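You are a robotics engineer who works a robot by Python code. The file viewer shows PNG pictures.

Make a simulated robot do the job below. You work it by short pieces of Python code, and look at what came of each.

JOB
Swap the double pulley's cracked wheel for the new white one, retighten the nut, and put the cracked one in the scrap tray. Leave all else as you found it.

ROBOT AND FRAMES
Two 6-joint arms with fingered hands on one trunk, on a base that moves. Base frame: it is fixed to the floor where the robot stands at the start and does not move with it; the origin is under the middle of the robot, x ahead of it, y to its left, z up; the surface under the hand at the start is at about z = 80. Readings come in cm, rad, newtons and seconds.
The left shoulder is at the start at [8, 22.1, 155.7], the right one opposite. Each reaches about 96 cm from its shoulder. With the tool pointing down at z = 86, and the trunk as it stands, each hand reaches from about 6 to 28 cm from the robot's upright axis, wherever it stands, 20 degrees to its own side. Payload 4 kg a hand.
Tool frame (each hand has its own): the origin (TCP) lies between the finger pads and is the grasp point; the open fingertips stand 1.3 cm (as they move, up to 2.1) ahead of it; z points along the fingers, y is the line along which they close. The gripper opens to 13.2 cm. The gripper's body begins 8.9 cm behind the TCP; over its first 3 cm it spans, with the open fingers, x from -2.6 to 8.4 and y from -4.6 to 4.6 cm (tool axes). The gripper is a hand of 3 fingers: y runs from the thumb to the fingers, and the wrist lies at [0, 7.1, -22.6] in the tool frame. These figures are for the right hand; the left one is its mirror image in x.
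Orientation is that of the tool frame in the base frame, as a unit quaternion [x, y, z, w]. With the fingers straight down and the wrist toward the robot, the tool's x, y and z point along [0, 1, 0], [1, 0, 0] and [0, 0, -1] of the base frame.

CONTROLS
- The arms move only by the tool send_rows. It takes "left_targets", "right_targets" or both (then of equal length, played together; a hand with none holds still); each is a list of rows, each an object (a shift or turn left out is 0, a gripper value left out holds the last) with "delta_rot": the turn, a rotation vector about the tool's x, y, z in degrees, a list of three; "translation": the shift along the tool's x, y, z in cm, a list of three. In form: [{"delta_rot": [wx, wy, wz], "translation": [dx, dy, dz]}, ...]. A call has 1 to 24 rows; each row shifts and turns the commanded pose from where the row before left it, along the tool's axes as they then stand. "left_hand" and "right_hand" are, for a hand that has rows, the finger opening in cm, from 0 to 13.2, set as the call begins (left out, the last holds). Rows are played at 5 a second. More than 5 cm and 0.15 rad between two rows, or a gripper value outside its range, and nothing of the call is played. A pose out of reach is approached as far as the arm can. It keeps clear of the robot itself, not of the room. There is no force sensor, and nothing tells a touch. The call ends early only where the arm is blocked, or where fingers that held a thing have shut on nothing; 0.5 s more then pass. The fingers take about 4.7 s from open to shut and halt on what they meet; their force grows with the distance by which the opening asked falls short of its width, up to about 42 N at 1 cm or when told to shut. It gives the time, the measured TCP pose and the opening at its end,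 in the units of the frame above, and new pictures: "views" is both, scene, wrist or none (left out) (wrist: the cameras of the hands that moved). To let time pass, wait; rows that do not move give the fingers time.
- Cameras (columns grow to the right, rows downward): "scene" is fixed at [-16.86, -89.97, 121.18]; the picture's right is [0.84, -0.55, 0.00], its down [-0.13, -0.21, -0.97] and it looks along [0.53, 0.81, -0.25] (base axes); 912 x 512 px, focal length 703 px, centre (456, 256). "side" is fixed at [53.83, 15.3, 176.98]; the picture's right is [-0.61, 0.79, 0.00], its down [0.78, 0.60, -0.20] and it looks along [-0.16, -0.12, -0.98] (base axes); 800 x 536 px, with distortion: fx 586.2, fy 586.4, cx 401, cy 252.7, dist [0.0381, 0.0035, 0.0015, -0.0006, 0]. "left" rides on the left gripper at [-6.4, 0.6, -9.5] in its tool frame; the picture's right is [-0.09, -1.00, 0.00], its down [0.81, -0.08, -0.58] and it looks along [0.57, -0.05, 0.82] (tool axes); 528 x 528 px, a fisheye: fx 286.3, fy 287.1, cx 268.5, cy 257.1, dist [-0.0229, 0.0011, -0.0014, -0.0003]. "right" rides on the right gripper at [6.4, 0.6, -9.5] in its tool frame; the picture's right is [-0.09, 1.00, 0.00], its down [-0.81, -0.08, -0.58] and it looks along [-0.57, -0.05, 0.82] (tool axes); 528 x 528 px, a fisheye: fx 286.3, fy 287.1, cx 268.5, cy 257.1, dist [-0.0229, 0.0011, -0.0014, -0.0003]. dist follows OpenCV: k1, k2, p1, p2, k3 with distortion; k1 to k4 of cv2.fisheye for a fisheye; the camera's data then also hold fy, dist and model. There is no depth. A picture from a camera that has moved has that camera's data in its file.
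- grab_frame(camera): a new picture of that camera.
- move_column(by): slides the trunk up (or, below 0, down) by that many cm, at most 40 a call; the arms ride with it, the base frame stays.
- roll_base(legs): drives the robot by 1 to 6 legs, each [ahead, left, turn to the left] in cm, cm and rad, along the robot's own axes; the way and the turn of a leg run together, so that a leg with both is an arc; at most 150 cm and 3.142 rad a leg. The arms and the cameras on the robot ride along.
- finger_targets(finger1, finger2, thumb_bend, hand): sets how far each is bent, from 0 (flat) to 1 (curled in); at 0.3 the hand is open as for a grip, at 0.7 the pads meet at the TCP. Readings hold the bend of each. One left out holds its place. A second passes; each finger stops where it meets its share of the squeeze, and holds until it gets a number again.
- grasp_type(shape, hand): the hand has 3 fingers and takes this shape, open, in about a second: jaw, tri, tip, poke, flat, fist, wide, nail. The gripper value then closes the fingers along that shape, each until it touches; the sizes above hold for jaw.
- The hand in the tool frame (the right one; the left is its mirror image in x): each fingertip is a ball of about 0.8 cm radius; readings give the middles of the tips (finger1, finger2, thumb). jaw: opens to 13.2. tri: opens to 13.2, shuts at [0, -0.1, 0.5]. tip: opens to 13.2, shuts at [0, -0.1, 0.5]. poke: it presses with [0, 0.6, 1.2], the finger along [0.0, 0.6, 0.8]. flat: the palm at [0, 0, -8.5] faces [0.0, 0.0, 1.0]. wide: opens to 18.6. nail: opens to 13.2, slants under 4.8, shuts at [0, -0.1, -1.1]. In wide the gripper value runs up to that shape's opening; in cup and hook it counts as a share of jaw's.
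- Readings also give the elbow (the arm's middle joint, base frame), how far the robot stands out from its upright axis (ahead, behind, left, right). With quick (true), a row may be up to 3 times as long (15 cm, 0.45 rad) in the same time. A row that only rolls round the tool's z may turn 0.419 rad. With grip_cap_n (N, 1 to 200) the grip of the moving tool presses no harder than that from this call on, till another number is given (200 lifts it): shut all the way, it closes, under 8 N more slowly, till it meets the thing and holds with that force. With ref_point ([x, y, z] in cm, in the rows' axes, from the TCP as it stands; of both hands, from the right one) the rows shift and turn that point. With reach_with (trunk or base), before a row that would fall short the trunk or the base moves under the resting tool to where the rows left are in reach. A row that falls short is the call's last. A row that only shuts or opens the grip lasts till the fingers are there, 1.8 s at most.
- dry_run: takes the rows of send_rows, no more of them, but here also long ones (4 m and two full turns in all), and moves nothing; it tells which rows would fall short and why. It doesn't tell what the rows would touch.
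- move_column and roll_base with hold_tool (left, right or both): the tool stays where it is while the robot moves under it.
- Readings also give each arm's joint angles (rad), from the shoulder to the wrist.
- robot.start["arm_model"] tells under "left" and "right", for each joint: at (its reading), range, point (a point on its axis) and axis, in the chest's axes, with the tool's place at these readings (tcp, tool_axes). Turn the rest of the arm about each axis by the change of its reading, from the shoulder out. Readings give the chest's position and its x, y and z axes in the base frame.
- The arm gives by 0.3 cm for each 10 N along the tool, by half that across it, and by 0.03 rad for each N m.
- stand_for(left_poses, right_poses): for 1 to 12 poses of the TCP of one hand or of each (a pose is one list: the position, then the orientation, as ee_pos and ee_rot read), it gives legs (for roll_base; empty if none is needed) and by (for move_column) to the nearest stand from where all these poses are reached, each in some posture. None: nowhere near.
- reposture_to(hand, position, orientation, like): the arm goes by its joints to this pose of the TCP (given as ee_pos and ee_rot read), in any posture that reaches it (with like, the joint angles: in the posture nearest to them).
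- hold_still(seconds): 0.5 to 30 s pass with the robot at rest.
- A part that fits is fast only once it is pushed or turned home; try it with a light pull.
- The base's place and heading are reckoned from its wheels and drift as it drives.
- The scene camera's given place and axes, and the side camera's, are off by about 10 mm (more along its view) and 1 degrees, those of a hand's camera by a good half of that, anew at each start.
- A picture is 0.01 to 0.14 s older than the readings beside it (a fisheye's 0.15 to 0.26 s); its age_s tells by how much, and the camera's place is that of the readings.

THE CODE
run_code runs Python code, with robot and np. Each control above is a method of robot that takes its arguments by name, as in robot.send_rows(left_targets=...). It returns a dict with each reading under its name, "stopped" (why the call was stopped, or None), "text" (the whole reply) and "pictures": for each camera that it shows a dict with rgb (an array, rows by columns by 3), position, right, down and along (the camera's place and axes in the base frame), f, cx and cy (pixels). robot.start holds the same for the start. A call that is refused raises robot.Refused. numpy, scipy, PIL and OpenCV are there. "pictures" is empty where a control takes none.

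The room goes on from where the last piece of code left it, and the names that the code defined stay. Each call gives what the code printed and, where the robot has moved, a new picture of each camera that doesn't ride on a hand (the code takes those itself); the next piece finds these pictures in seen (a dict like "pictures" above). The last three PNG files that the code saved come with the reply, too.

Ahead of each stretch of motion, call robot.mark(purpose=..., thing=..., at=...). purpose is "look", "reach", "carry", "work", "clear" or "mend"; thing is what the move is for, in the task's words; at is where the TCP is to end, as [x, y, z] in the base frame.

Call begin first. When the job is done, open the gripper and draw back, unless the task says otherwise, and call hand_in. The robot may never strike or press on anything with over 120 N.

Request:
begin()

```text
The code runs in /workdir/runs/start0.
clock: 0.0
left_ee_pos: [36.98, 22.06, 100.26]
left_ee_rot: [0.686, 0.684, 0.176, 0.175]
left_opening: 13.2
left_shape: jaw
left_bend: [0.3, 0.3, 0.3]
left_fingertips: [[-1.24, 7.43, 0.45], [1.22, 7.44, 0.51], [0.03, -7.46, 0.38]]
left_joint angles: [-0.002, -0.372, 0.0, 2.173, -0.002, -1.997, 0.002]
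left_elbow: [-2.12, 22.07, 119.53]
right_ee_pos: [64.86, -20.92, 100.11]
right_ee_rot: [0.707, 0.707, -0.001, -0.001]
right_opening: 13.19
right_shape: jaw
right_bend: [0.3, 0.3, 0.3]
right_fingertips: [[1.23, 7.41, 0.5], [-1.21, 7.33, 0.5], [-0.06, -7.49, 0.38]]
right_joint angles: [-0.019, 0.887, 0.0, 0.433, 0.014, -2.018, 0.021]
right_elbow: [39.35, -21.62, 134.92]
trunk travel left (down, up): [-80.9, 3.1]
robot x, y, heading: [0.08, -0.05, -0.0]
stands out: [77.5, 29.0, 29.3, 29.4]
chest position: [0.4, -0.03, 155.6]
chest axes: [[1.0, 0.0, -0.0023], [0.0, 1.0, 0.0], [0.0023, 0.0, 1.0]]
at 0 s; pictures: scene, side
```

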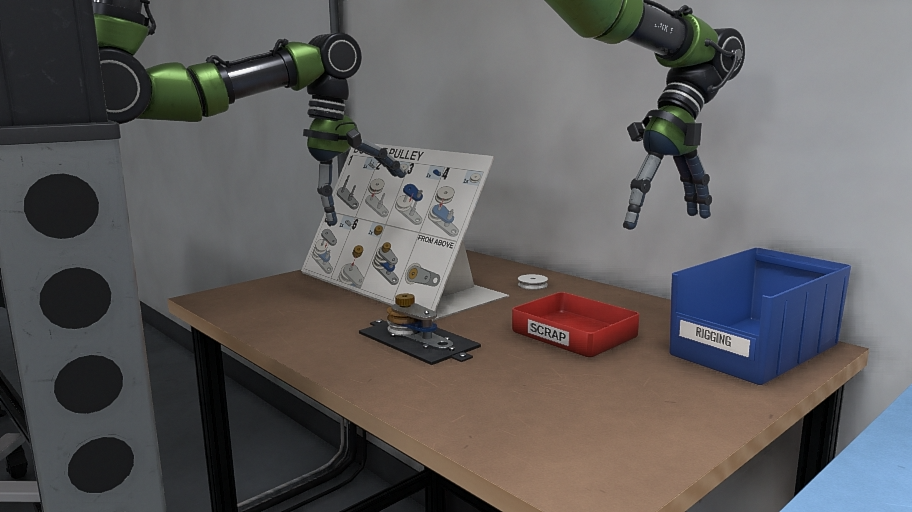

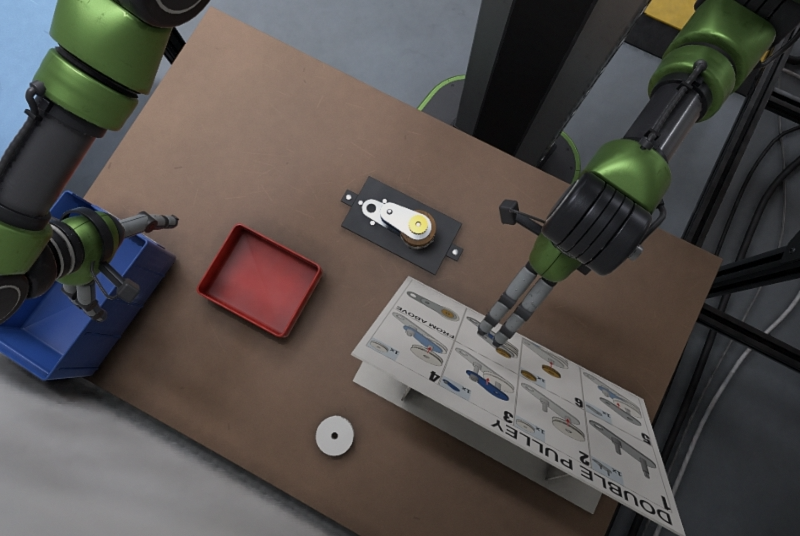

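```python
import numpy as np, cv2
from PIL import Image
print(robot.start.keys())
P=robot.start['pictures']
for k,v in P.items():
    print(k,{a:b for a,b in v.items() if a!='rgb'})
def crop(im,x0,y0,x1,y1,s,name):
    c=cv2.resize(np.ascontiguousarray(im[y0:y1,x0:x1]),None,fx=s,fy=s,interpolation=cv2.INTER_CUBIC)
    Image.fromarray(c).save(name)
crop(P['scene']['rgb'],290,130,520,320,5,'a.png')
crop(P['scene']['rgb'],345,275,495,375,8,'b.png')
crop(P['side']['rgb'],330,165,480,285,8,'c.png')
print(robot.start['arm_model'])
```

```text
dict_keys(['stopped', 'text', 'clock', 'left_ee_pos', 'left_ee_rot', 'left_opening', 'left_shape', 'left_bend', 'left_fingertips', 'left_joint angles', 'left_elbow', 'right_ee_pos', 'right_ee_rot', 'right_opening', 'right_shape', 'right_bend', 'right_fingertips', 'right_joint angles', 'right_elbow', 'trunk travel left (down, up)', 'robot x, y, heading', 'stands out', 'chest position', 'chest axes', 'pictures', 'arm_model'])
scene {'position': array([-16.86, -89.97, 121.18]), 'right': array([ 0.8377, -0.5461,  0.    ]), 'down': array([-0.1339, -0.2055, -0.9695]), 'along': array([ 0.5294,  0.8121, -0.2453]), 'f': 703.4, 'cx': 456.0, 'cy': 256.0, 'age_s': 0.106}
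right {'position': array([ 65.47, -14.49, 109.53]), 'right': array([ 0.9956, -0.0935, -0.0013]), 'down': array([-0.0758, -0.8143,  0.5755]), 'along': array([-0.0549, -0.5729, -0.8178]), 'f': 286.3, 'cx': 268.5, 'cy': 257.1, 'fy': 287.1, 'dist': array([-0.0229,  0.0011, -0.0014, -0.0003]), 'model': 'fisheye', 'age_s': 0.185}
left {'position': array([ 32.83,  15.85, 108.8 ]), 'right': array([-0.8728, -0.0918, -0.4794]), 'down': array([-0.3431,  0.8141,  0.4685]), 'along': array([ 0.3472,  0.5734, -0.742 ]), 'f': 286.3, 'cx': 268.5, 'cy': 257.1, 'fy': 287.1, 'dist': array([-0.0229,  0.0011, -0.0014, -0.0003]), 'model': 'fisheye', 'age_s': 0.234}
side {'position': array([ 53.83,  15.3 , 176.98]), 'right': array([-0.61  ,  0.7924,  0.    ]), 'down': array([ 0.7771,  0.5981, -0.196 ]), 'along': array([-0.1553, -0.1196, -0.9806]), 'f': 586.2, 'cx': 401.0, 'cy': 252.7, 'fy': 586.4, 'dist': array([ 0.0381,  0.0035,  0.0015, -0.0006,  0.    ]), 'model': 'radial', 'age_s': 0.058}
{'left': {'at': [-0.00175, -0.37141, 0.0, 2.17293, -0.00175, -1.99683, 0.0014], 'range': [[-1.8675, 1.8675], [-1.15192, 2.16421], [0.0, 0.0], [0.03491, 2.56563], [-2.86234, 2.86234], [-2.00713, 2.00713], [-3.00197, 3.00197]], 'point': [[7.61, 22.08, 10.39], [7.64, 22.08, 0.03], [3.58, 22.09, -10.46], [-2.35, 22.1, -36.31], [9.17, 22.08, -37.47], [31.8, 22.04, -32.1], [30.46, 22.05, -38.97]], 'axis': [[-0.0023, 0.0, 1.0], [-0.0018, -1.0, 0.0], [0.0, 0.0, 0.0], [-0.0018, -1.0, 0.0], [-0.9729, 0.0018, -0.2311], [-0.0014, -1.0, -0.0017], [0.1918, -0.002, 0.9814]], 'slides': [False, False, False, False, False, False, False], 'tcp': [36.53, 22.08, -55.27], 'tool_axes': [[0.0001, 1.0, 0.002], [0.8751, -0.001, 0.484], [0.484, 0.0017, -0.8751]]}, 'right': {'at': [-0.01955, 0.8868, 0.0, 0.43354, 0.01396, -2.01725, 0.02094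], 'range': [[-1.8675, 1.8675], [-1.15192, 2.16421], [0.0, 0.0], [0.03491, 2.56563], [-2.86234, 2.86234], [-2.00713, 2.00713], [-3.00197, 3.00197]], 'point': [[7.61, -22.09, 10.39], [7.64, -22.09, 0.03], [16.37, -21.92, -7.06], [39.14, -21.47, -20.65], [48.81, -21.28, -27.02], [71.35, -20.84, -32.73], [66.87, -20.84, -38.11]], 'axis': [[0.0023, 0.0, -1.0], [0.0196, -0.9998, 0.0], [0.0, 0.0, 0.0], [0.0196, -0.9998, 0.0], [0.9692, 0.019, -0.2456], [0.0161, -0.9998, -0.0135], [-0.6402, 0.0001, -0.7682]], 'slides': [False, False, False, False, False, False, False], 'tcp': [64.36, -20.84, -55.32], 'tool_axes': [[0.0, 1.0, 0.0001], [1.0, 0.0, 0.0034], [0.0034, 0.0001, -1.0]]}}
at 0 s; pictures: a.png, b.png, c.png
```

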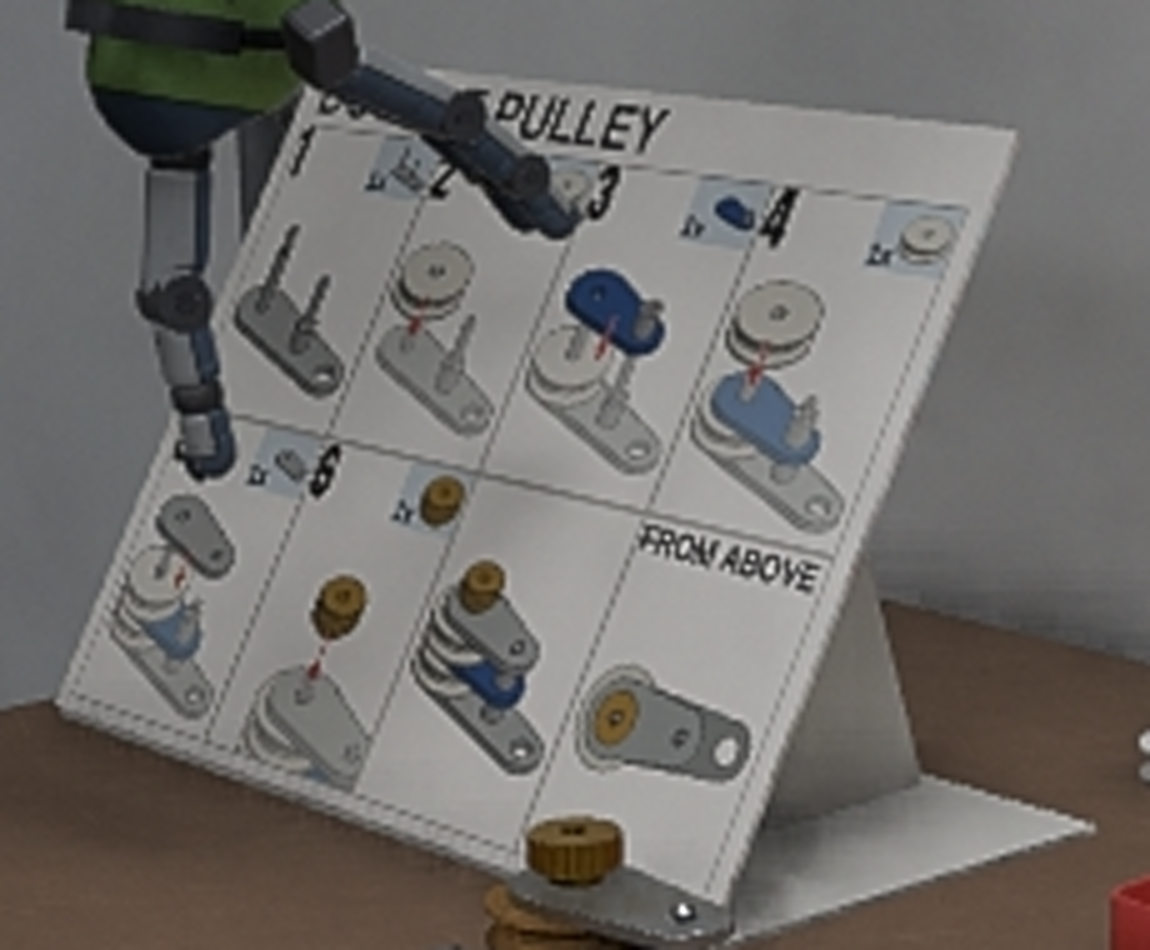

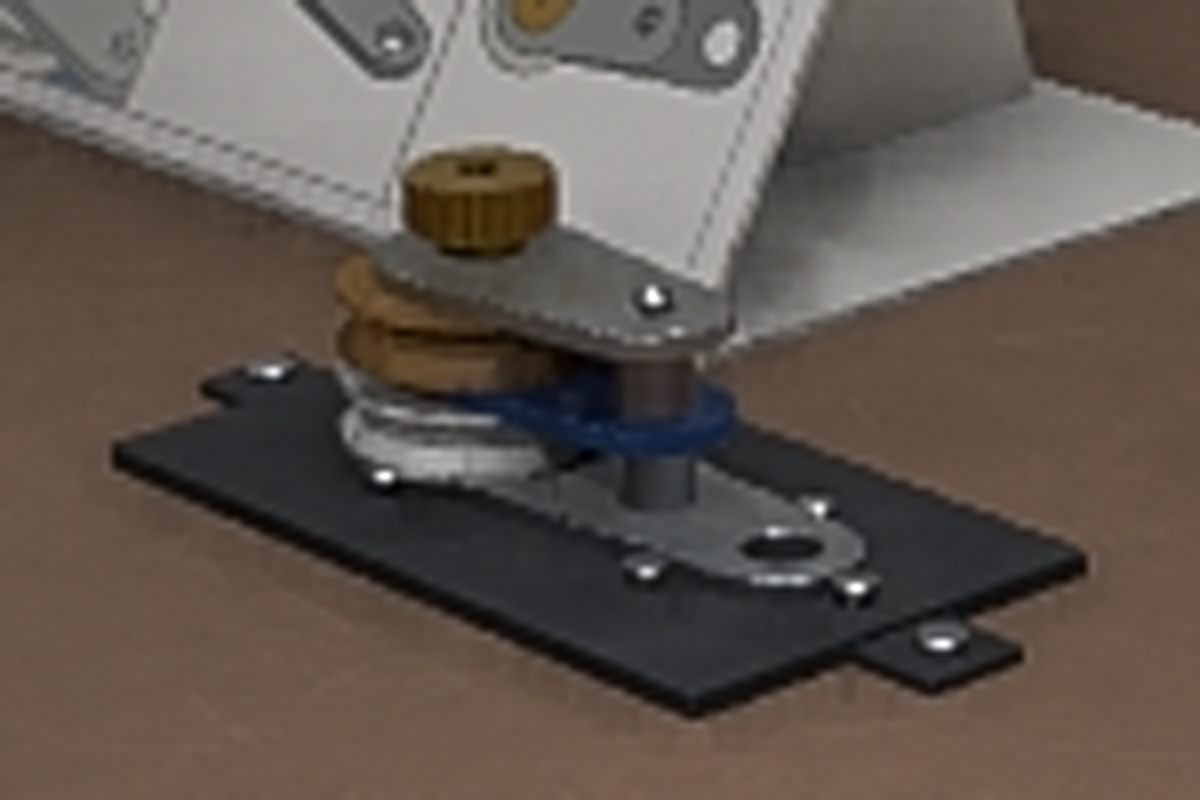

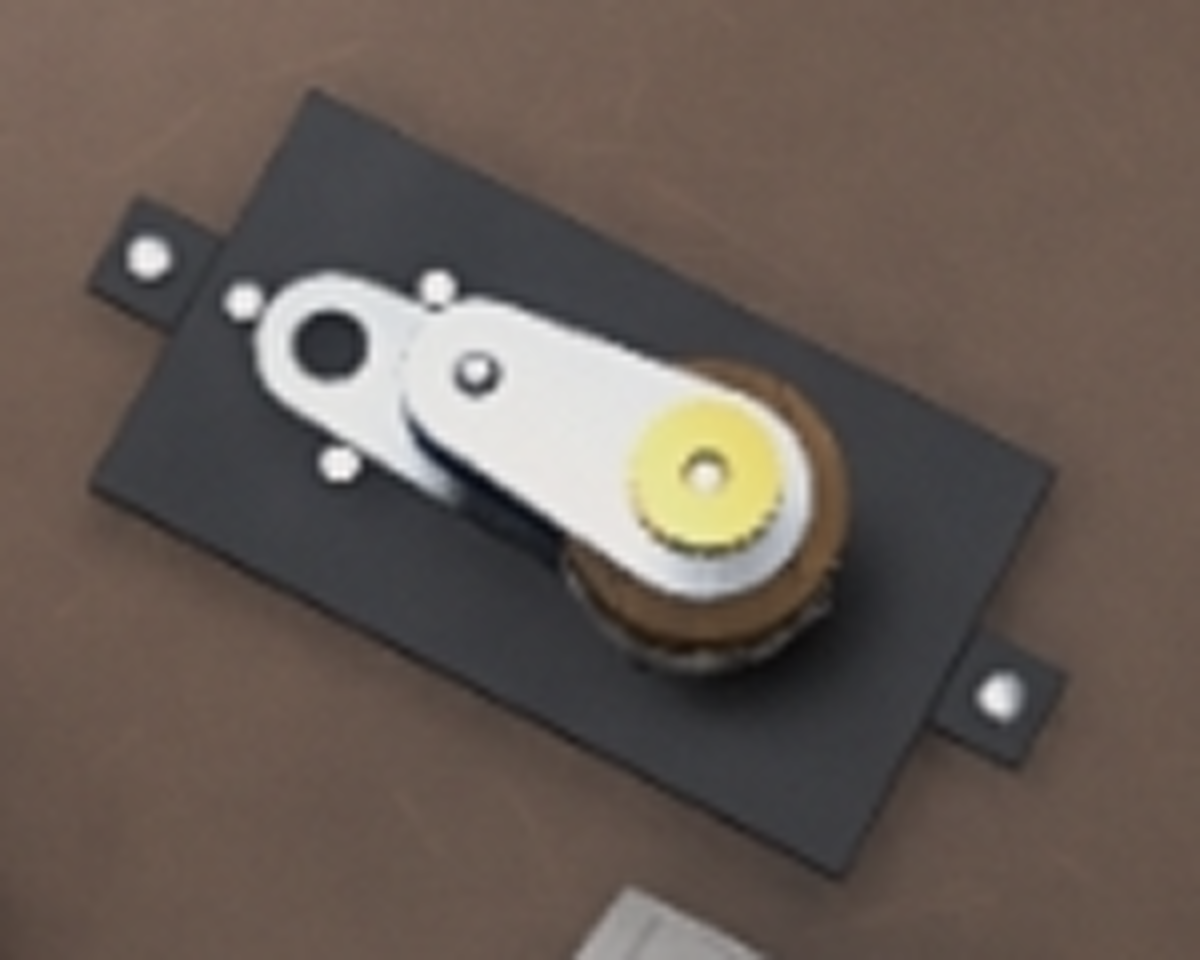

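```python
crop(P['left']['rgb'],0,0,528,528,2,'a.png')
crop(P['right']['rgb'],0,0,528,528,2,'b.png')
A=cv2.resize(P['side']['rgb'][405:465,305:365],None,fx=10,fy=10,interpolation=cv2.INTER_CUBIC)
B=cv2.resize(P['scene']['rgb'][252:312,503:563],None,fx=10,fy=10,interpolation=cv2.INTER_CUBIC)
Image.fromarray(np.hstack([A,B])).save('c.png')
```

```text
at 0 s; pictures: a.png, b.png, c.png
```

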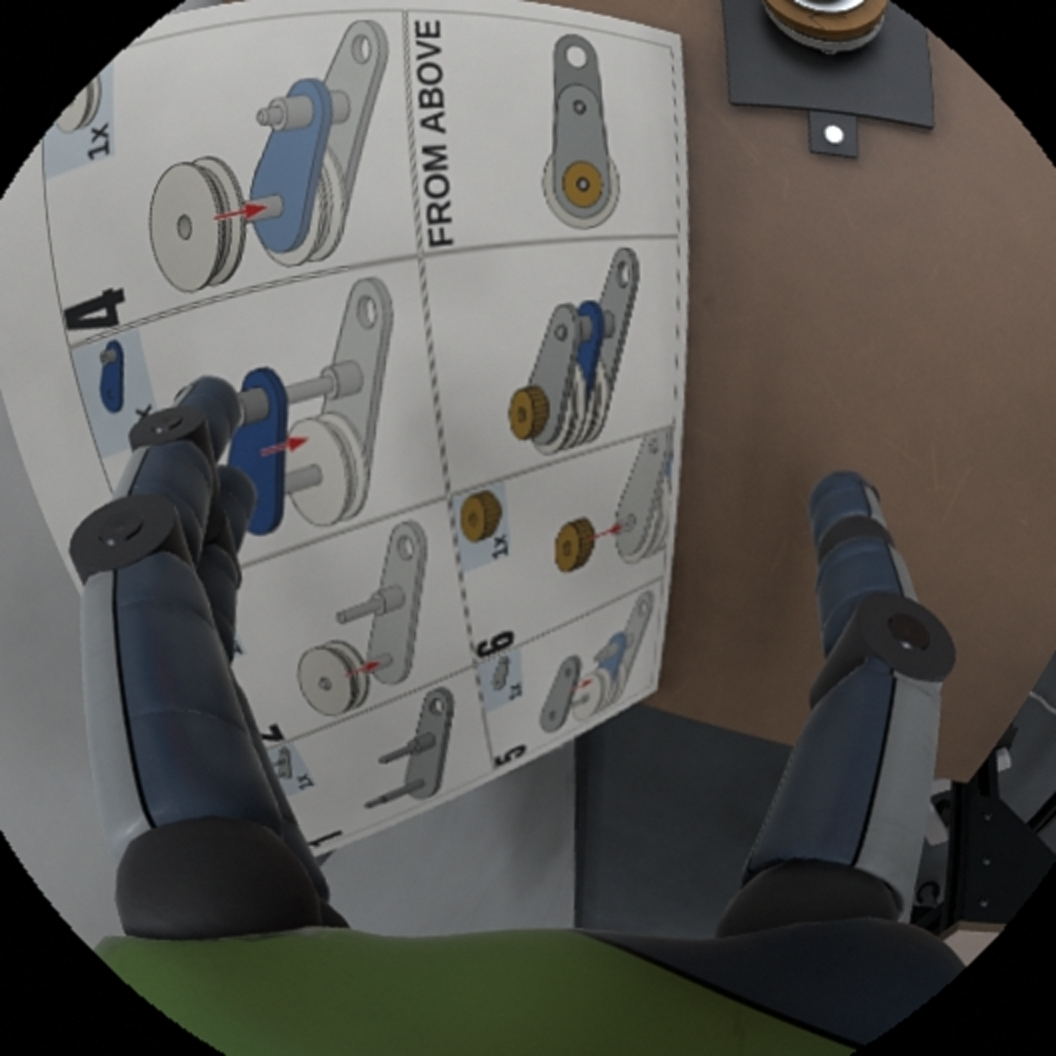

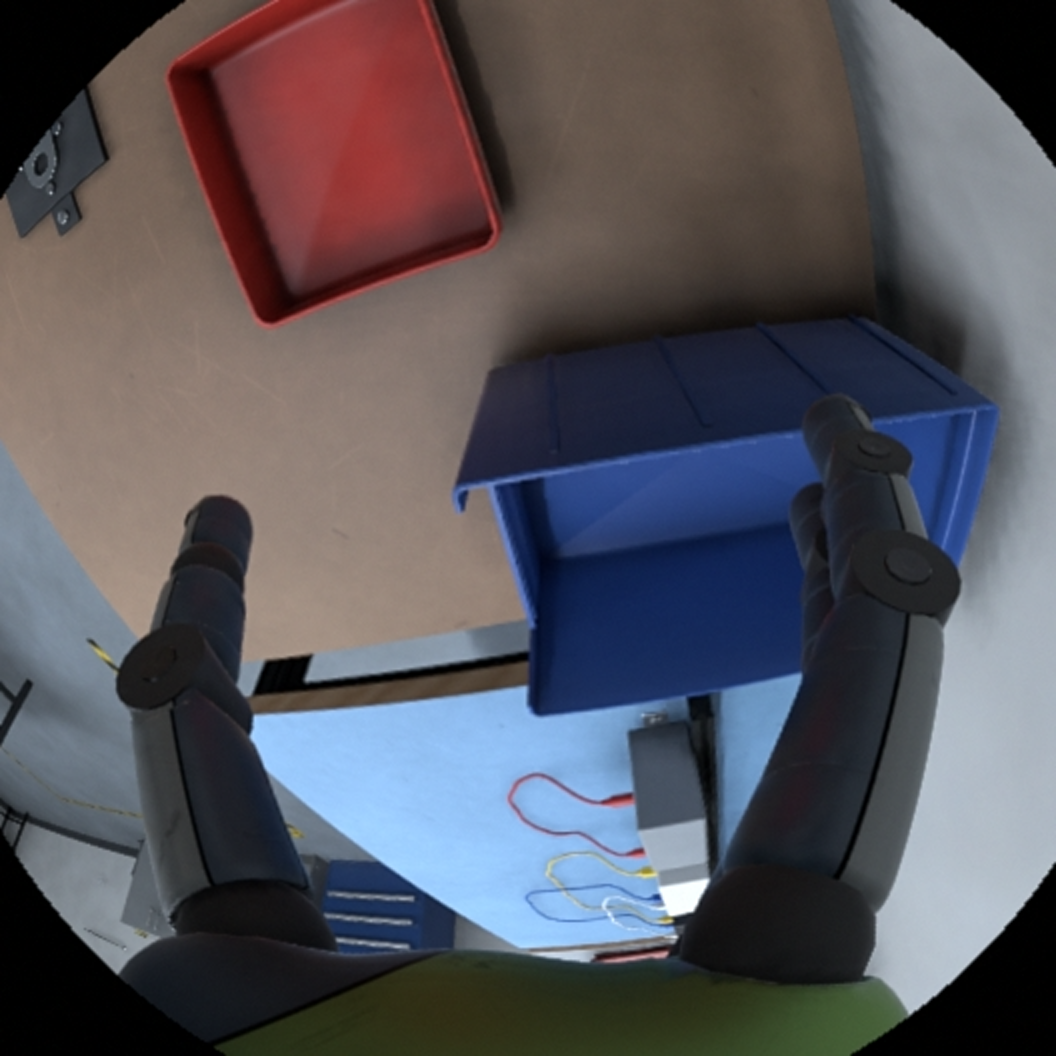

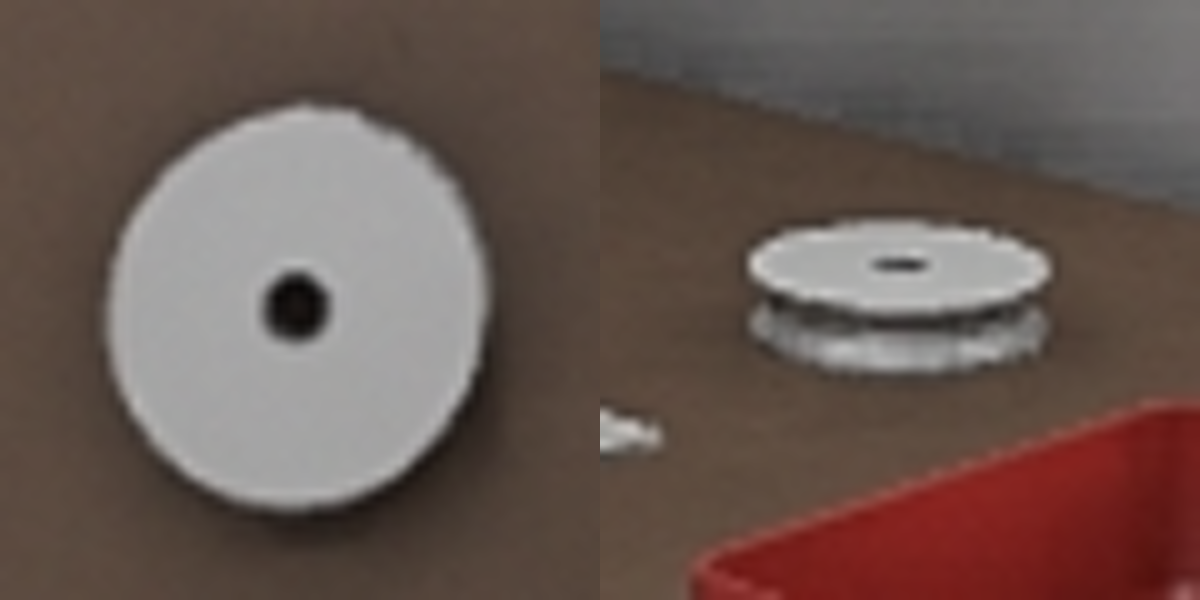

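```python
from scipy.spatial.transform import Rotation as Rot
from scipy.optimize import least_squares
np.set_printoptions(precision=3,suppress=True,linewidth=150)
def Kof(c): return np.array([[c['f'],0,c['cx']],[0,c.get('fy',c['f']),c['cy']],[0,0,1.]])
def Rof(c): return np.array([c['right'],c['down'],c['along']],float).T
def ray(c,uv):
    p=np.array(uv,float).reshape(-1,1,2)
    m=c.get('model')
    if m=='fisheye': n=cv2.fisheye.undistortPoints(p,Kof(c),np.array(c['dist'],float))
    elif m=='radial': n=cv2.undistortPoints(p,Kof(c),np.array(c['dist'],float))
    else: n=cv2.undistortPoints(p,Kof(c),None)
    n=n.reshape(-1,2); d=np.c_[n,np.ones(len(n))]@Rof(c).T
    d/=np.linalg.norm(d,axis=1,keepdims=True)
    return d[0] if np.ndim(uv)==1 else d
def proj(c,X):
    X=np.array(X,float); q=(X.reshape(-1,3)-c['position'])@Rof(c)
    m=c.get('model')
    if m=='fisheye':
        r=np.hypot(q[:,0],q[:,1]); th=np.arctan2(r,q[:,2]); k=c['dist']
        td=th*(1+k[0]*th**2+k[1]*th**4+k[2]*th**6+k[3]*th**8); s=td/np.maximum(r,1e-9)
        uv=np.c_[c['f']*q[:,0]*s+c['cx'],c['fy']*q[:,1]*s+c['cy']]
    else:
        uv=cv2.projectPoints(q.reshape(-1,1,3),np.zeros(3),np.zeros(3),Kof(c),np.array(c['dist'],float) if m=='radial' else None)[0].reshape(-1,2)
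    return uv[0] if X.ndim==1 else uv
def onz(c,uv,z):
    d=ray(c,uv); o=np.array(c['position'])
    return o+d*((z-o[2])/d[...,2])[...,None]
def tri(obs):
    A=np.zeros((3,3));b=np.zeros(3)
    for c,uv in obs:
        d=ray(c,uv);M=np.eye(3)-np.outer(d,d);A+=M;b+=M@c['position']
    X=np.linalg.solve(A,b)
    return X,[np.round(proj(c,X)-uv,1) for c,uv in obs]
sc,sd=P['scene'],P['side']
def S(x,y): return np.array([345+(x+.5)/8-.5,275+(y+.5)/8-.5])
def D(x,y): return np.array([330+(x+.5)/8-.5,165+(y+.5)/8-.5])
pts={'nut':(S(480,167),D(706,472)),'pin':(S(653,295),D(477,372)),'eye':(S(783,547),D(331,345)),'screwR':(S(941,637),D(148,257)),'screwL':(S(268,369),D(1000,695)),
'c1':(S(695,697),D(313,88)),'c2':(S(1087,553),D(90,485)),'c3':(S(113,445),D(1057,467)),
'new':(np.array([503+30.0-.45,252+26.4-.45]),np.array([305+29.6-.45,405+30.7-.45]))}
for k,(a,b) in pts.items(): print(k,*tri([(sc,a),(sd,b)]))
print('screwL left',tri([(P['left'],np.array([833,133])/2-.25),(sd,pts['screwL'][1]),(sc,pts['screwL'][0])]), onz(P['left'],np.array([833,133])/2-.25,80.5))
print('screwR right',tri([(P['right'],np.array([63,216])/2-.25),(sd,pts['screwR'][1]),(sc,pts['screwR'][0])]), onz(P['right'],np.array([63,216])/2-.25,80.5))
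crop(P['left']['rgb'],350,0,480,90,8,'a.png')
crop(np.rot90(P['left']['rgb'],-1),240,20,528,350,4,'b.png')
crop(np.rot90(P['left']['rgb'],-1),90,100,320,350,5,'c.png')
```

```text
nut [34.43   3.662 87.805] [array([-0.1,  0. ]), array([-0.1,  0. ])]
pin [35.32  -1.414 86.416] [array([-0.4,  0. ]), array([-0.4,  0.1])]
eye [35.931 -4.985 82.296] [array([-0.9,  0. ]), array([-0.8,  0.3])]
screwR [36.66  -9.329 81.79 ] [array([-0.8,  0. ]), array([-0.7,  0.2])]
screwL [33.147 10.6   81.771] [array([0.1, 0.1]), array([ 0.1, -0.1])]
c1 [31.59  -8.928 81.633] [array([-1., -0.]), array([-0.8,  0.3])]
c2 [41.316 -7.248 81.76 ] [array([-1.2,  0.1]), array([-1.1,  0.3])]
c3 [28.546  8.603 81.638] [array([-0.3, -0. ]), array([-0.3,  0.1])]
new [67.906 12.982 83.184] [array([-1.1,  0.2]), array([-1.4,  0.4])]
screwL left (array([33.374, 11.112, 81.58 ]), [array([ 3.3, -4.7]), array([1.7, 3.1]), array([-0.,  0.])]) [33.634 11.487 80.5  ]
screwR right (array([36.757, -9.388, 81.568]), [array([-2.1, -0.1]), array([-1.2,  0.8]), array([-0. ,  1.4])]) [36.074 -9.37  80.5  ]
at 0 s; pictures: a.png, b.png, c.png
```

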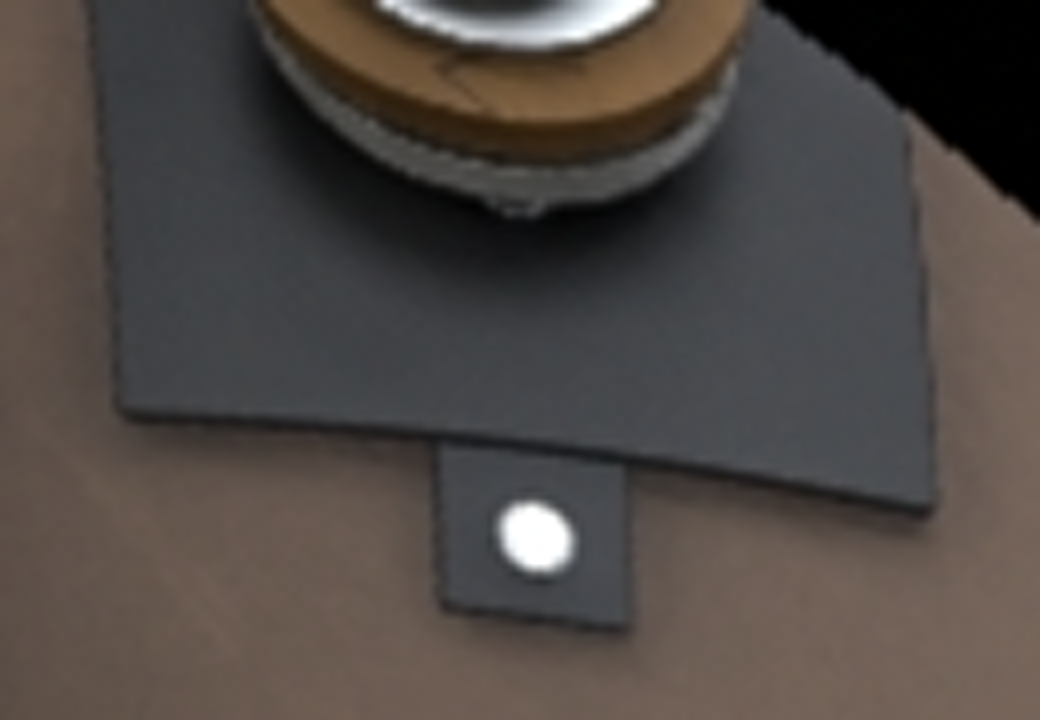

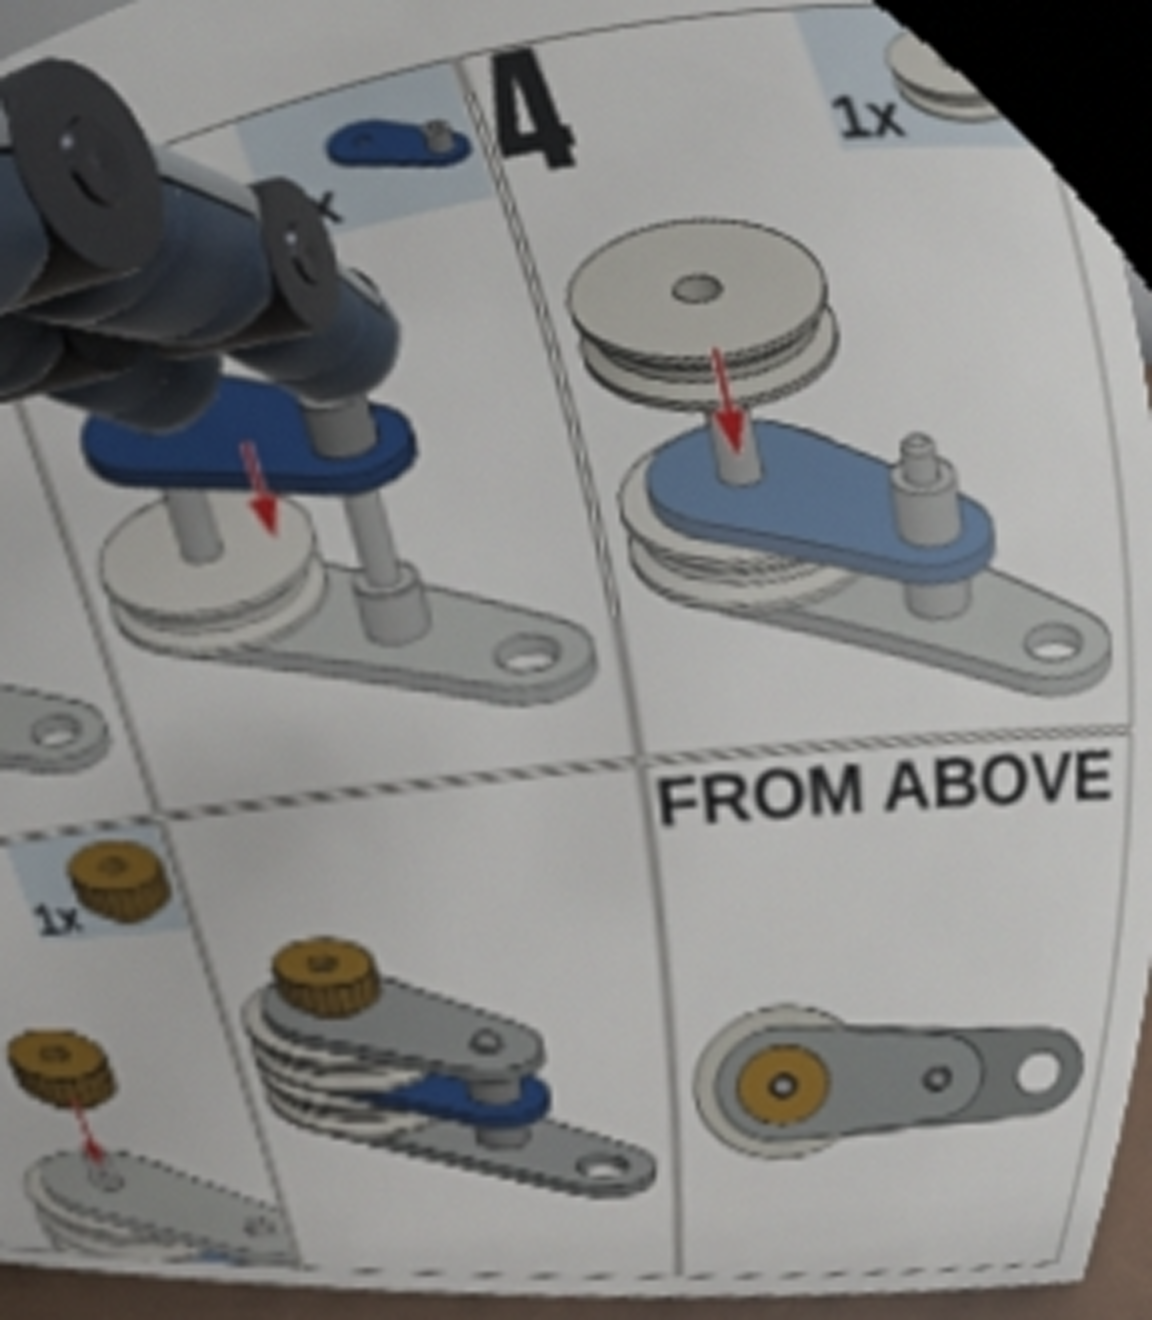

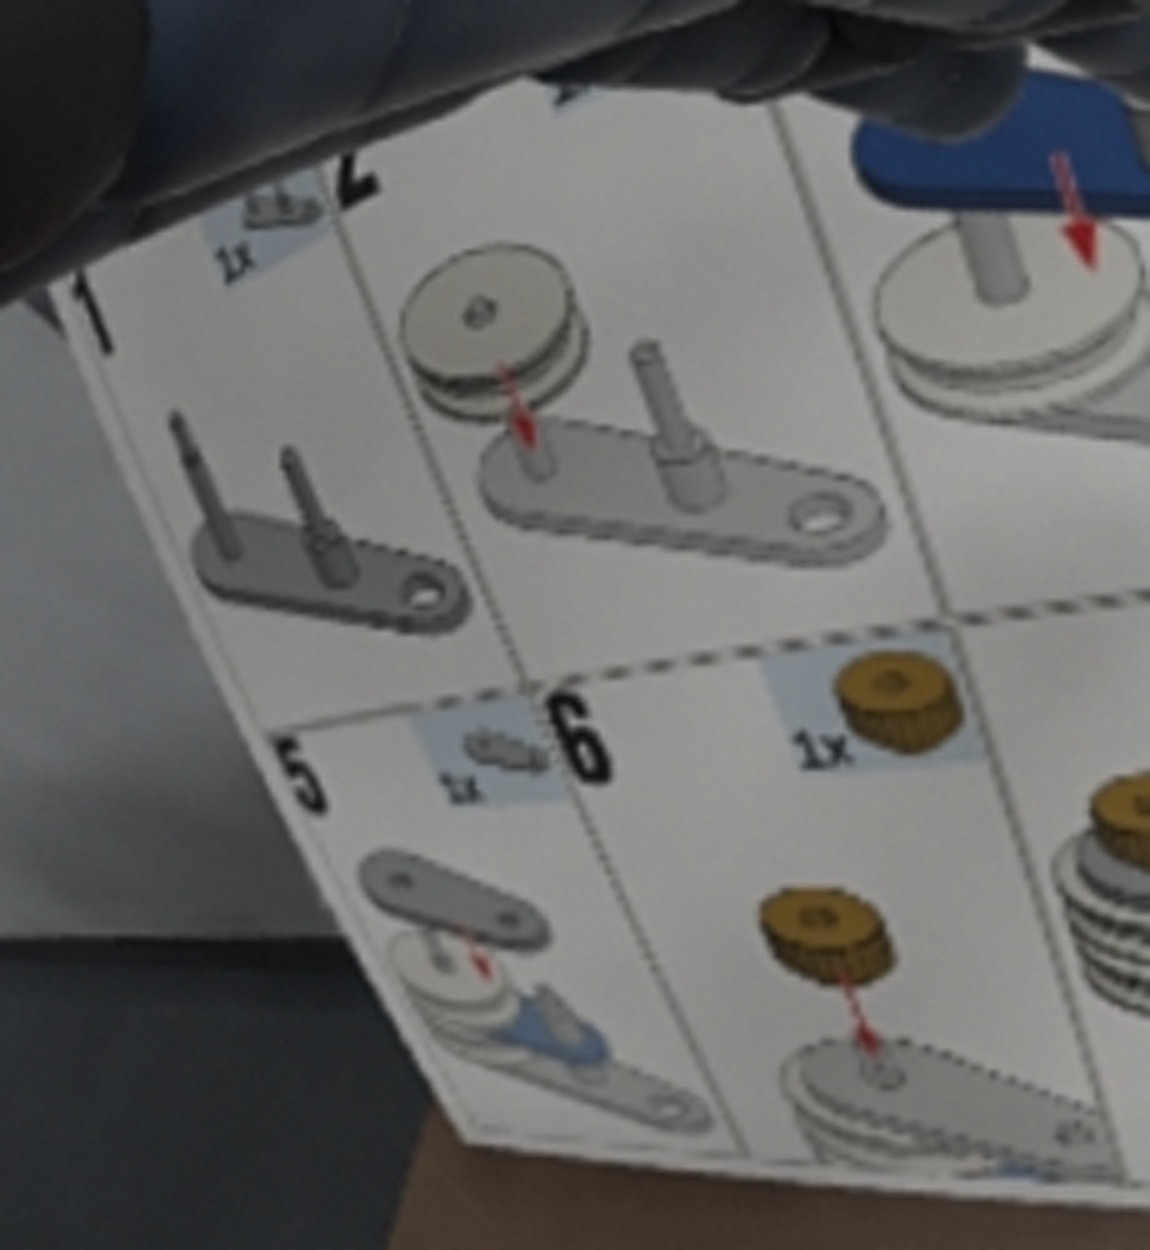

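```python
AM=robot.start['arm_model']
st=robot.start
def fk(side,q,chest=None,CA=None,full=False):
    m=AM[side]; R=np.eye(3); t=np.zeros(3); pts=[]
    for i in range(7):
        a=np.array(m['axis'][i],float); p=np.array(m['point'][i],float)
        pts.append(R@p+t)
        if np.linalg.norm(a)<.5: continue
        Ri=Rot.from_rotvec(a/np.linalg.norm(a)*(q[i]-m['at'][i])).as_matrix()
        t=R@(p-Ri@p)+t; R=R@Ri
    X=R@np.array(m['tcp'])+t; T=R@np.array(m['tool_axes']).T
    if chest is None: chest=np.array(st['chest position'])
    if CA is None: CA=np.array(st['chest axes']).T
    if full: return CA@X+chest,CA@T,np.array(pts)@CA.T+chest
    return CA@X+chest,CA@T
def Rdown(yaw,tilt=0):
    # yaw deg: heading of tool y in base; tilt about tool x
    R0=np.array([[0,1,0],[1,0,0],[0,0,-1.]]).T
    return Rot.from_euler('z',yaw,degrees=True).as_matrix()@R0@Rot.from_euler('x',tilt,degrees=True).as_matrix()
idx=[0,1,3,4,5,6]
def ik(side,X,R,q0,chest=None):
    rg=np.array(AM[side]['range'])[idx]
    def f(v):
        q=np.zeros(7);q[idx]=v;x,r=fk(side,q,chest)
        return np.r_[x-X,30*Rot.from_matrix(r@R.T).as_rotvec()]
    v0=np.clip(np.array(q0)[idx],rg[:,0]+1e-3,rg[:,1]-1e-3)
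    s=least_squares(f,v0,bounds=(rg[:,0],rg[:,1]),max_nfev=40)
    q=np.zeros(7);q[idx]=s.x
    return q,np.linalg.norm(s.fun)
for s in('left','right'): print(fk(s,st[s+'_joint angles']),st[s+'_ee_pos'])
rng=np.random.default_rng(0)
def allik(side,X,R,chest=None,n=6):
    out=[]
    seeds=[[0,0,0,1.5,a,b,c] for a,b,c in[(0,-1,0),(0,-1,2.5),(0,-1,-2.5),(2.3,1,0),(-2.3,1,0),(2.3,1,2),(-2.3,1,-2),(2.3,1,-2),(-2.3,1,2)]]
    for q0 in seeds:
        q,e=ik(side,X,R,q0,chest)
        if e<.05 and not any(np.abs(q-o).max()<.05 for o in out): out.append(q)
    return out
import time;t0=time.time()
nut=np.array([34.4,3.7,86.5])
for side in('right','left'):
  for yaw in range(-180,180,30):
    print(side,yaw,[np.round(q[idx],2).tolist() for q in allik(side,nut,Rdown(yaw))])
print(time.time()-t0)
for k,(a,b) in {'boardBR':((435,316),(409,276)),'boardTR':((493,156),(351,355)),'boardBL':((301,271),(644,398)),'foot':((509,295),(353,382)),'tray1':((513,311),(321,268)),'tray2':((590,334),(239,225)),'tray3':((638,313),(199,291)),'tray4':((561,293),(284,337))}.items(): print(k,*tri([(sc,np.array(a)),(sd,np.array(b))]))
```

```text
(array([ 36.768,  22.054, 100.231]), array([[-0.   ,  0.877,  0.481],
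       [ 1.   , -0.001,  0.002],
       [ 0.002,  0.481, -0.877]])) [36.98, 22.06, 100.26]
(array([ 64.609, -20.901, 100.135]), array([[ 0.001,  1.   ,  0.   ],
       [ 1.   , -0.001,  0.   ],
       [ 0.   ,  0.   , -1.   ]])) [64.86, -20.92, 100.11]
right -180 [[-0.93, -0.13, 1.55, 2.51, 1.05, 1.15], [-0.93, -0.13, 1.55, -0.63, -1.05, -1.99]]
right -150 [[-0.83, -0.18, 1.6, -0.29, -0.76, -2.69], [-0.83, -0.18, 1.6, 2.85, 0.76, 0.45]]
right -120 [[-0.71, -0.18, 1.6, 0.31, -0.77, 2.66], [-0.71, -0.18, 1.6, -2.83, 0.77, -0.49]]
right -90 [[-0.62, -0.12, 1.55, 0.64, -1.07, 1.97], [-0.62, -0.12, 1.55, -2.5, 1.07, -1.17]]
right -60 [[-0.58, -0.03, 1.45, 0.71, -1.42, 1.52], [-0.58, -0.03, 1.45, -2.43, 1.42, -1.62]]
right -30 [[-0.6, 0.07, 1.34, 0.63, -1.72, 1.12], [-0.6, 0.07, 1.34, -2.52, 1.72, -2.02]]
right 0 [[-0.66, 0.15, 1.24, 0.43, -1.94, 0.7], [-0.66, 0.15, 1.24, -2.71, 1.94, -2.44]]
right 30 []
right 60 []
right 90 [[-0.89, 0.15, 1.24, -0.44, -1.93, -0.72], [-0.89, 0.15, 1.24, 2.7, 1.93, 2.42]]
right 120 [[-0.95, 0.06, 1.34, -0.63, -1.71, -1.14], [-0.95, 0.06, 1.34, 2.51, 1.71, 2.01]]
right 150 [[-0.97, -0.04, 1.46, -0.71, -1.4, -1.53], [-0.97, -0.04, 1.46, 2.43, 1.4, 1.61]]
left -180 [[-0.76, -0.27, 1.68, -0.58, -0.94, -2.15], [-0.76, -0.27, 1.68, 2.56, 0.94, 1.0]]
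left -150 [[-0.82, -0.19, 1.61, -0.71, -1.31, -1.64], [-0.82, -0.19, 1.61, 2.44, 1.31, 1.5]]
left -120 [[-0.82, -0.1, 1.52, -0.66, -1.64, -1.25], [-0.82, -0.09, 1.52, 2.48, 1.64, 1.9]]
left -90 [[-0.77, -0.01, 1.43, -0.51, -1.9, -0.85], [-0.77, -0.01, 1.43, 2.63, 1.9, 2.29]]
left -60 []
left -30 []
left 0 []
left 30 [[-0.43, -0.04, 1.45, 0.57, -1.83, 0.98], [-0.43, -0.03, 1.45, -2.57, 1.83, -2.16]]
left 60 [[-0.39, -0.13, 1.55, 0.69, -1.54, 1.37], [-0.39, -0.13, 1.55, -2.45, 1.54, -1.77]]
left 90 [[-0.4, -0.22, 1.63, 0.69, -1.19, 1.78], [-0.4, -0.22, 1.63, -2.45, 1.19, -1.36]]
left 120 [[-0.49, -0.29, 1.69, 0.47, -0.84, 2.37], [-0.49, -0.29, 1.69, -2.67, 0.84, -0.77]]
left 150 [[-0.63, -0.31, 1.71, -0.11, -0.7, -2.98]]
4.188255548477173
boardBR [41.485  6.893 82.131] [array([-2.7, -0.1]), array([-2.7,  1. ])]
boardTR [ 55.927   9.711 107.996] [array([ 0.5, -0. ]), array([ 0.7, -0.2])]
boardBL [33.913 47.951 81.672] [array([-0.2, -0. ]), array([-0.3,  0.1])]
foot [60.077 10.259 81.75 ] [array([-1.2,  0.1]), array([-1.4,  0.4])]
tray1 [49.247 -4.73  84.828] [array([-2.1,  0.2]), array([-2.1,  0.5])]
tray2 [ 51.836 -19.626  85.003] [array([-2.5,  0.5]), array([-2.4,  0.4])]
tray3 [ 63.799 -17.582  85.349] [array([-3.2,  0.8]), array([-3.4,  0.4])]
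tray4 [61.241 -2.443 85.186] [array([-2.7,  0.4]), array([-3.1,  0.7])]
at 0 s; pictures: none, as the robot has not moved
```

```python
from scipy.spatial.transform import Slerp
print({k:st[k] for k in st if k not in('pictures','arm_model','text')})
def pose(r,side): return np.array(r[side+'_ee_pos'],float),Rot.from_quat(r[side+'_ee_rot']).as_matrix()
CMD={s:pose(st,s) for s in('left','right')}
LAST=st; LOG=[]; V={}
def mkrows(start,wps,step=3.0,rstep=0.13,ease=False):
    p,R=start; rows=[]; poses=[]
    for w in wps:
        X,Q=np.array(w[0],float),w[1]; s=w[2] if len(w)>2 else step
        rv=Rot.from_matrix(R.T@Q).as_rotvec()
        n=max(1,int(np.ceil(max(np.linalg.norm(X-p)/s,np.linalg.norm(rv)/rstep)-1e-6)))
        p0,R0=p,R
        for i in range(1,n+1):
            pn=p0+(X-p0)*i/n; Rn=R0@Rot.from_rotvec(rv*i/n).as_matrix()
            rows.append({'translation':(R.T@(pn-p)).tolist(),'delta_rot':np.degrees(Rot.from_matrix(R.T@Rn).as_rotvec()).tolist()})
            p,R=pn,Rn; poses.append((p,R))
    return rows,poses
def yawof(R): return np.degrees(np.arctan2(R[1,1],R[0,1]))
def report(r,side):
    p,R=pose(r,side); cp,cR=CMD[side]
    print(side,'t',r['clock'],'stopped',r['stopped'],'pos',p,'yaw %.1f'%yawof(R),'err',p-cp,np.degrees(Rot.from_matrix(R@cR.T).as_rotvec()),'open',r[side+'_opening'],'bend',r[side+'_bend'])
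    print('   tips',r[side+'_fingertips'],'q',r[side+'_joint angles'],'chest',r['chest position'])
def go(side,wps,opening=None,step=3.0,rstep=0.13,pad=0,quiet=False,**kw):
    global LAST
    rows,poses=mkrows(CMD[side],wps,step,rstep)
    rows+= [{'translation':[0,0,0]}]*pad
    a={side+'_targets':rows}
    if opening is not None: a[side+'_hand']=opening
    r=robot.send_rows(**a,**kw)
    if poses: CMD[side]=poses[-1]
    LAST=r; LOG.append(r)
    if not quiet or r['stopped']: report(r,side)
    if r['stopped']: print(r['text'])
    return r
def dry(side,wps,step=3.0,rstep=0.13):
    rows,poses=mkrows(CMD[side],wps,step,rstep)
    print(len(rows),robot.dry_run(**{side+'_targets':rows})['text'][:900])
def snap(name,cam):
    r=robot.grab_frame(camera=cam); c=dict(r['pictures'][cam]); c['cam']=cam
    c['read']={k:v for k,v in (r if 'right_ee_pos' in r else LAST).items() if k!='pictures'}
    V[name]=c; return c
for k in P: V[k+'0']=dict(P[k],cam=k,read=st)
W=[([48,-6,99],Rdown(-50)),([38.5,1,96.5],Rdown(-92)),([34.4,3.7,92.5],Rdown(-125))]
dry('right',W)
q=st['right_joint angles']
for p,R in mkrows(CMD['right'],W)[1]:
    q,e=ik('right',p,R,q); print(p,q[idx],round(e,3))
print(onz(sd,np.array([[209,9],[720,258]]),81))
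```

```text
{'stopped': None, 'clock': 0.0, 'left_ee_pos': [36.98, 22.06, 100.26], 'left_ee_rot': [0.686, 0.684, 0.176, 0.175], 'left_opening': 13.2, 'left_shape': 'jaw', 'left_bend': [0.3, 0.3, 0.3], 'left_fingertips': [[-1.24, 7.43, 0.45], [1.22, 7.44, 0.51], [0.03, -7.46, 0.38]], 'left_joint angles': [-0.002, -0.372, 0.0, 2.173, -0.002, -1.997, 0.002], 'left_elbow': [-2.12, 22.07, 119.53], 'right_ee_pos': [64.86, -20.92, 100.11], 'right_ee_rot': [0.707, 0.707, -0.001, -0.001], 'right_opening': 13.19, 'right_shape': 'jaw', 'right_bend': [0.3, 0.3, 0.3], 'right_fingertips': [[1.23, 7.41, 0.5], [-1.21, 7.33, 0.5], [-0.06, -7.49, 0.38]], 'right_joint angles': [-0.019, 0.887, 0.0, 0.433, 0.014, -2.018, 0.021], 'right_elbow': [39.35, -21.62, 134.92], 'trunk travel left (down, up)': [-80.9, 3.1], 'robot x, y, heading': [0.08, -0.05, -0.0], 'stands out': [77.5, 29.0, 29.3, 29.4], 'chest position': [0.4, -0.03, 155.6], 'chest axes': [[1.0, 0.0, -0.0023], [0.0, 1.0, 0.0], [0.0023, 0.0, 1.0]]}
19 right hand would fall short: row 1, 2, 3, 4, 5, 6, 7, 8, 9, 10, 11, 12, 13, 14 (row 1: joint 5 at its end (1 is at the shoulder); short by 2.6 cm and 0.105 rad; another posture of the arm reaches the last pose; with reach_with the robot looks for a place from which the rows are in reach)
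right fingertips at the last pose, as now bent (base frame): [[30.9, -3.0, 92.0], [29.0, -1.6, 92.0], [38.5, 9.9, 92.1]]
[ 62.752 -19.055  99.971] [-0.037  0.883  0.41   0.104 -2.007  0.156] 1.29
[ 60.645 -17.19   99.832] [-0.058  0.849  0.444  0.195 -2.007  0.296] 2.702
[ 58.538 -15.325  99.694] [-0.082  0.782  0.538  0.288 -2.007  0.447] 3.995
[ 56.43  -13.46   99.555] [-0.115  0.623  0.799  0.39  -2.007  0.637] 4.857
[ 54.322 -11.595  99.416] [-0.15   0.435  1.123  0.489 -2.007  0.842] 4.557
[52.215 -9.73  99.278] [-0.18   0.33   1.306  0.569 -2.007  1.015] 3.354
[50.108 -7.865 99.139] [-0.207  0.261  1.432  0.633 -2.007  1.17 ] 1.638
[48. -6. 99.] [-0.236  0.207  1.529  0.682 -1.992  1.314] 0.0
[46.417 -4.833 98.583] [-0.263  0.151  1.59   0.703 -1.901  1.439] 0.0
[44.833 -3.667 98.167] [-0.294  0.095  1.647  0.711 -1.804  1.56 ] 0.0
[43.25 -2.5  97.75] [-0.332  0.041  1.699  0.705 -1.7    1.68 ] 0.0
[41.667 -1.333 97.333] [-0.376 -0.011  1.745  0.687 -1.59   1.803] 0.0
[40.083 -0.167 96.917] [-0.428 -0.06   1.786  0.654 -1.476  1.932] 0.0
[38.5  1.  96.5] [-0.488 -0.106  1.82   0.606 -1.361  2.073] 0.0
[37.68  1.54 95.7 ] [-0.528 -0.136  1.826  0.554 -1.257  2.192] 0.0
[36.86  2.08 94.9 ] [-0.572 -0.163  1.828  0.489 -1.156  2.326] 0.0
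[36.04  2.62 94.1 ] [-0.621 -0.185  1.826  0.408 -1.063  2.479] 0.0
[35.22  3.16 93.3 ] [-0.675 -0.203  1.818  0.306 -0.98   2.654] 0.0
[34.4  3.7 92.5] [-0.731 -0.215  1.806  0.185 -0.914  2.852] 0.0
[[ 24.214 -51.133  81.   ]
 [  7.2    45.812  81.   ]]
at 0 s; pictures: scene, side
```

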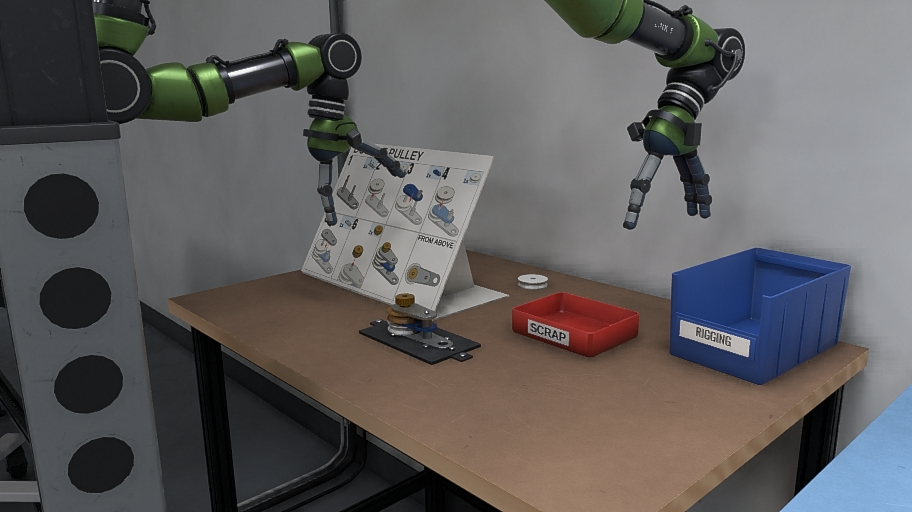

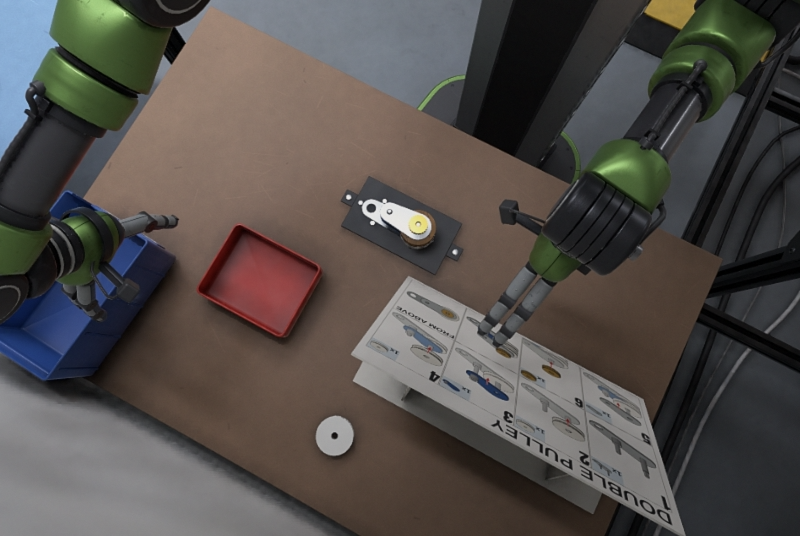

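```python
W=[([58,-15,100],Rdown(-25,-12)),([47.5,-5.5,98.5],Rdown(-58))]
rows,poses=mkrows(CMD['right'],W)
q=st['right_joint angles']; ok=True
for p,R in poses:
    q,e=ik('right',p,R,q); print(p,q[idx],round(e,3)); ok&=e<.01
dry('right',W)
if ok:
    robot.mark(purpose='reach',thing='nut',at=[34.4,3.7,86.5])
    r=go('right',W,opening=9)
    c=snap('r1','right'); print({k:v for k,v in c.items() if k not in('rgb',)})
    snap('sc1','scene');snap('sd1','side')
    crop(c['rgb'],0,0,528,528,2,'a.png')
```

```text
[ 63.145 -19.44  100.082] [-0.037  0.837  0.507  0.089 -2.007  0.16 ] 1.718
[ 61.43  -17.96  100.055] [-0.061  0.719  0.701  0.162 -2.007  0.315] 3.209
[ 59.715 -16.48  100.028] [-0.094  0.532  1.019  0.23  -2.007  0.489] 3.641
[ 58. -15. 100.] [-0.128  0.395  1.259  0.284 -2.007  0.655] 2.877
[ 55.9 -13.1  99.7] [-0.152  0.348  1.326  0.381 -2.007  0.823] 2.569
[ 53.8 -11.2  99.4] [-0.173  0.303  1.395  0.476 -2.007  0.987] 1.804
[51.7 -9.3 99.1] [-0.191  0.263  1.459  0.565 -2.007  1.144] 0.605
[49.6 -7.4 98.8] [-0.213  0.22   1.513  0.64  -1.97   1.292] 0.0
[47.5 -5.5 98.5] [-0.241  0.171  1.561  0.701 -1.898  1.43 ] 0.0
9 right hand would fall short: row 1, 2, 3, 4, 5, 6, 7, 8, 9 (row 1: joint 5 at its end (1 is at the shoulder); short by 2.2 cm and 0.122 rad; another posture of the arm reaches the last pose; with reach_with the robot looks for a place from which the rows are in reach)
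right fingertips at the last pose, as now bent (base frame): [[52.2, -11.1, 98.0], [50.2, -12.3, 98.0], [43.3, 0.9, 98.1]]
at 0 s; pictures: scene, side
```

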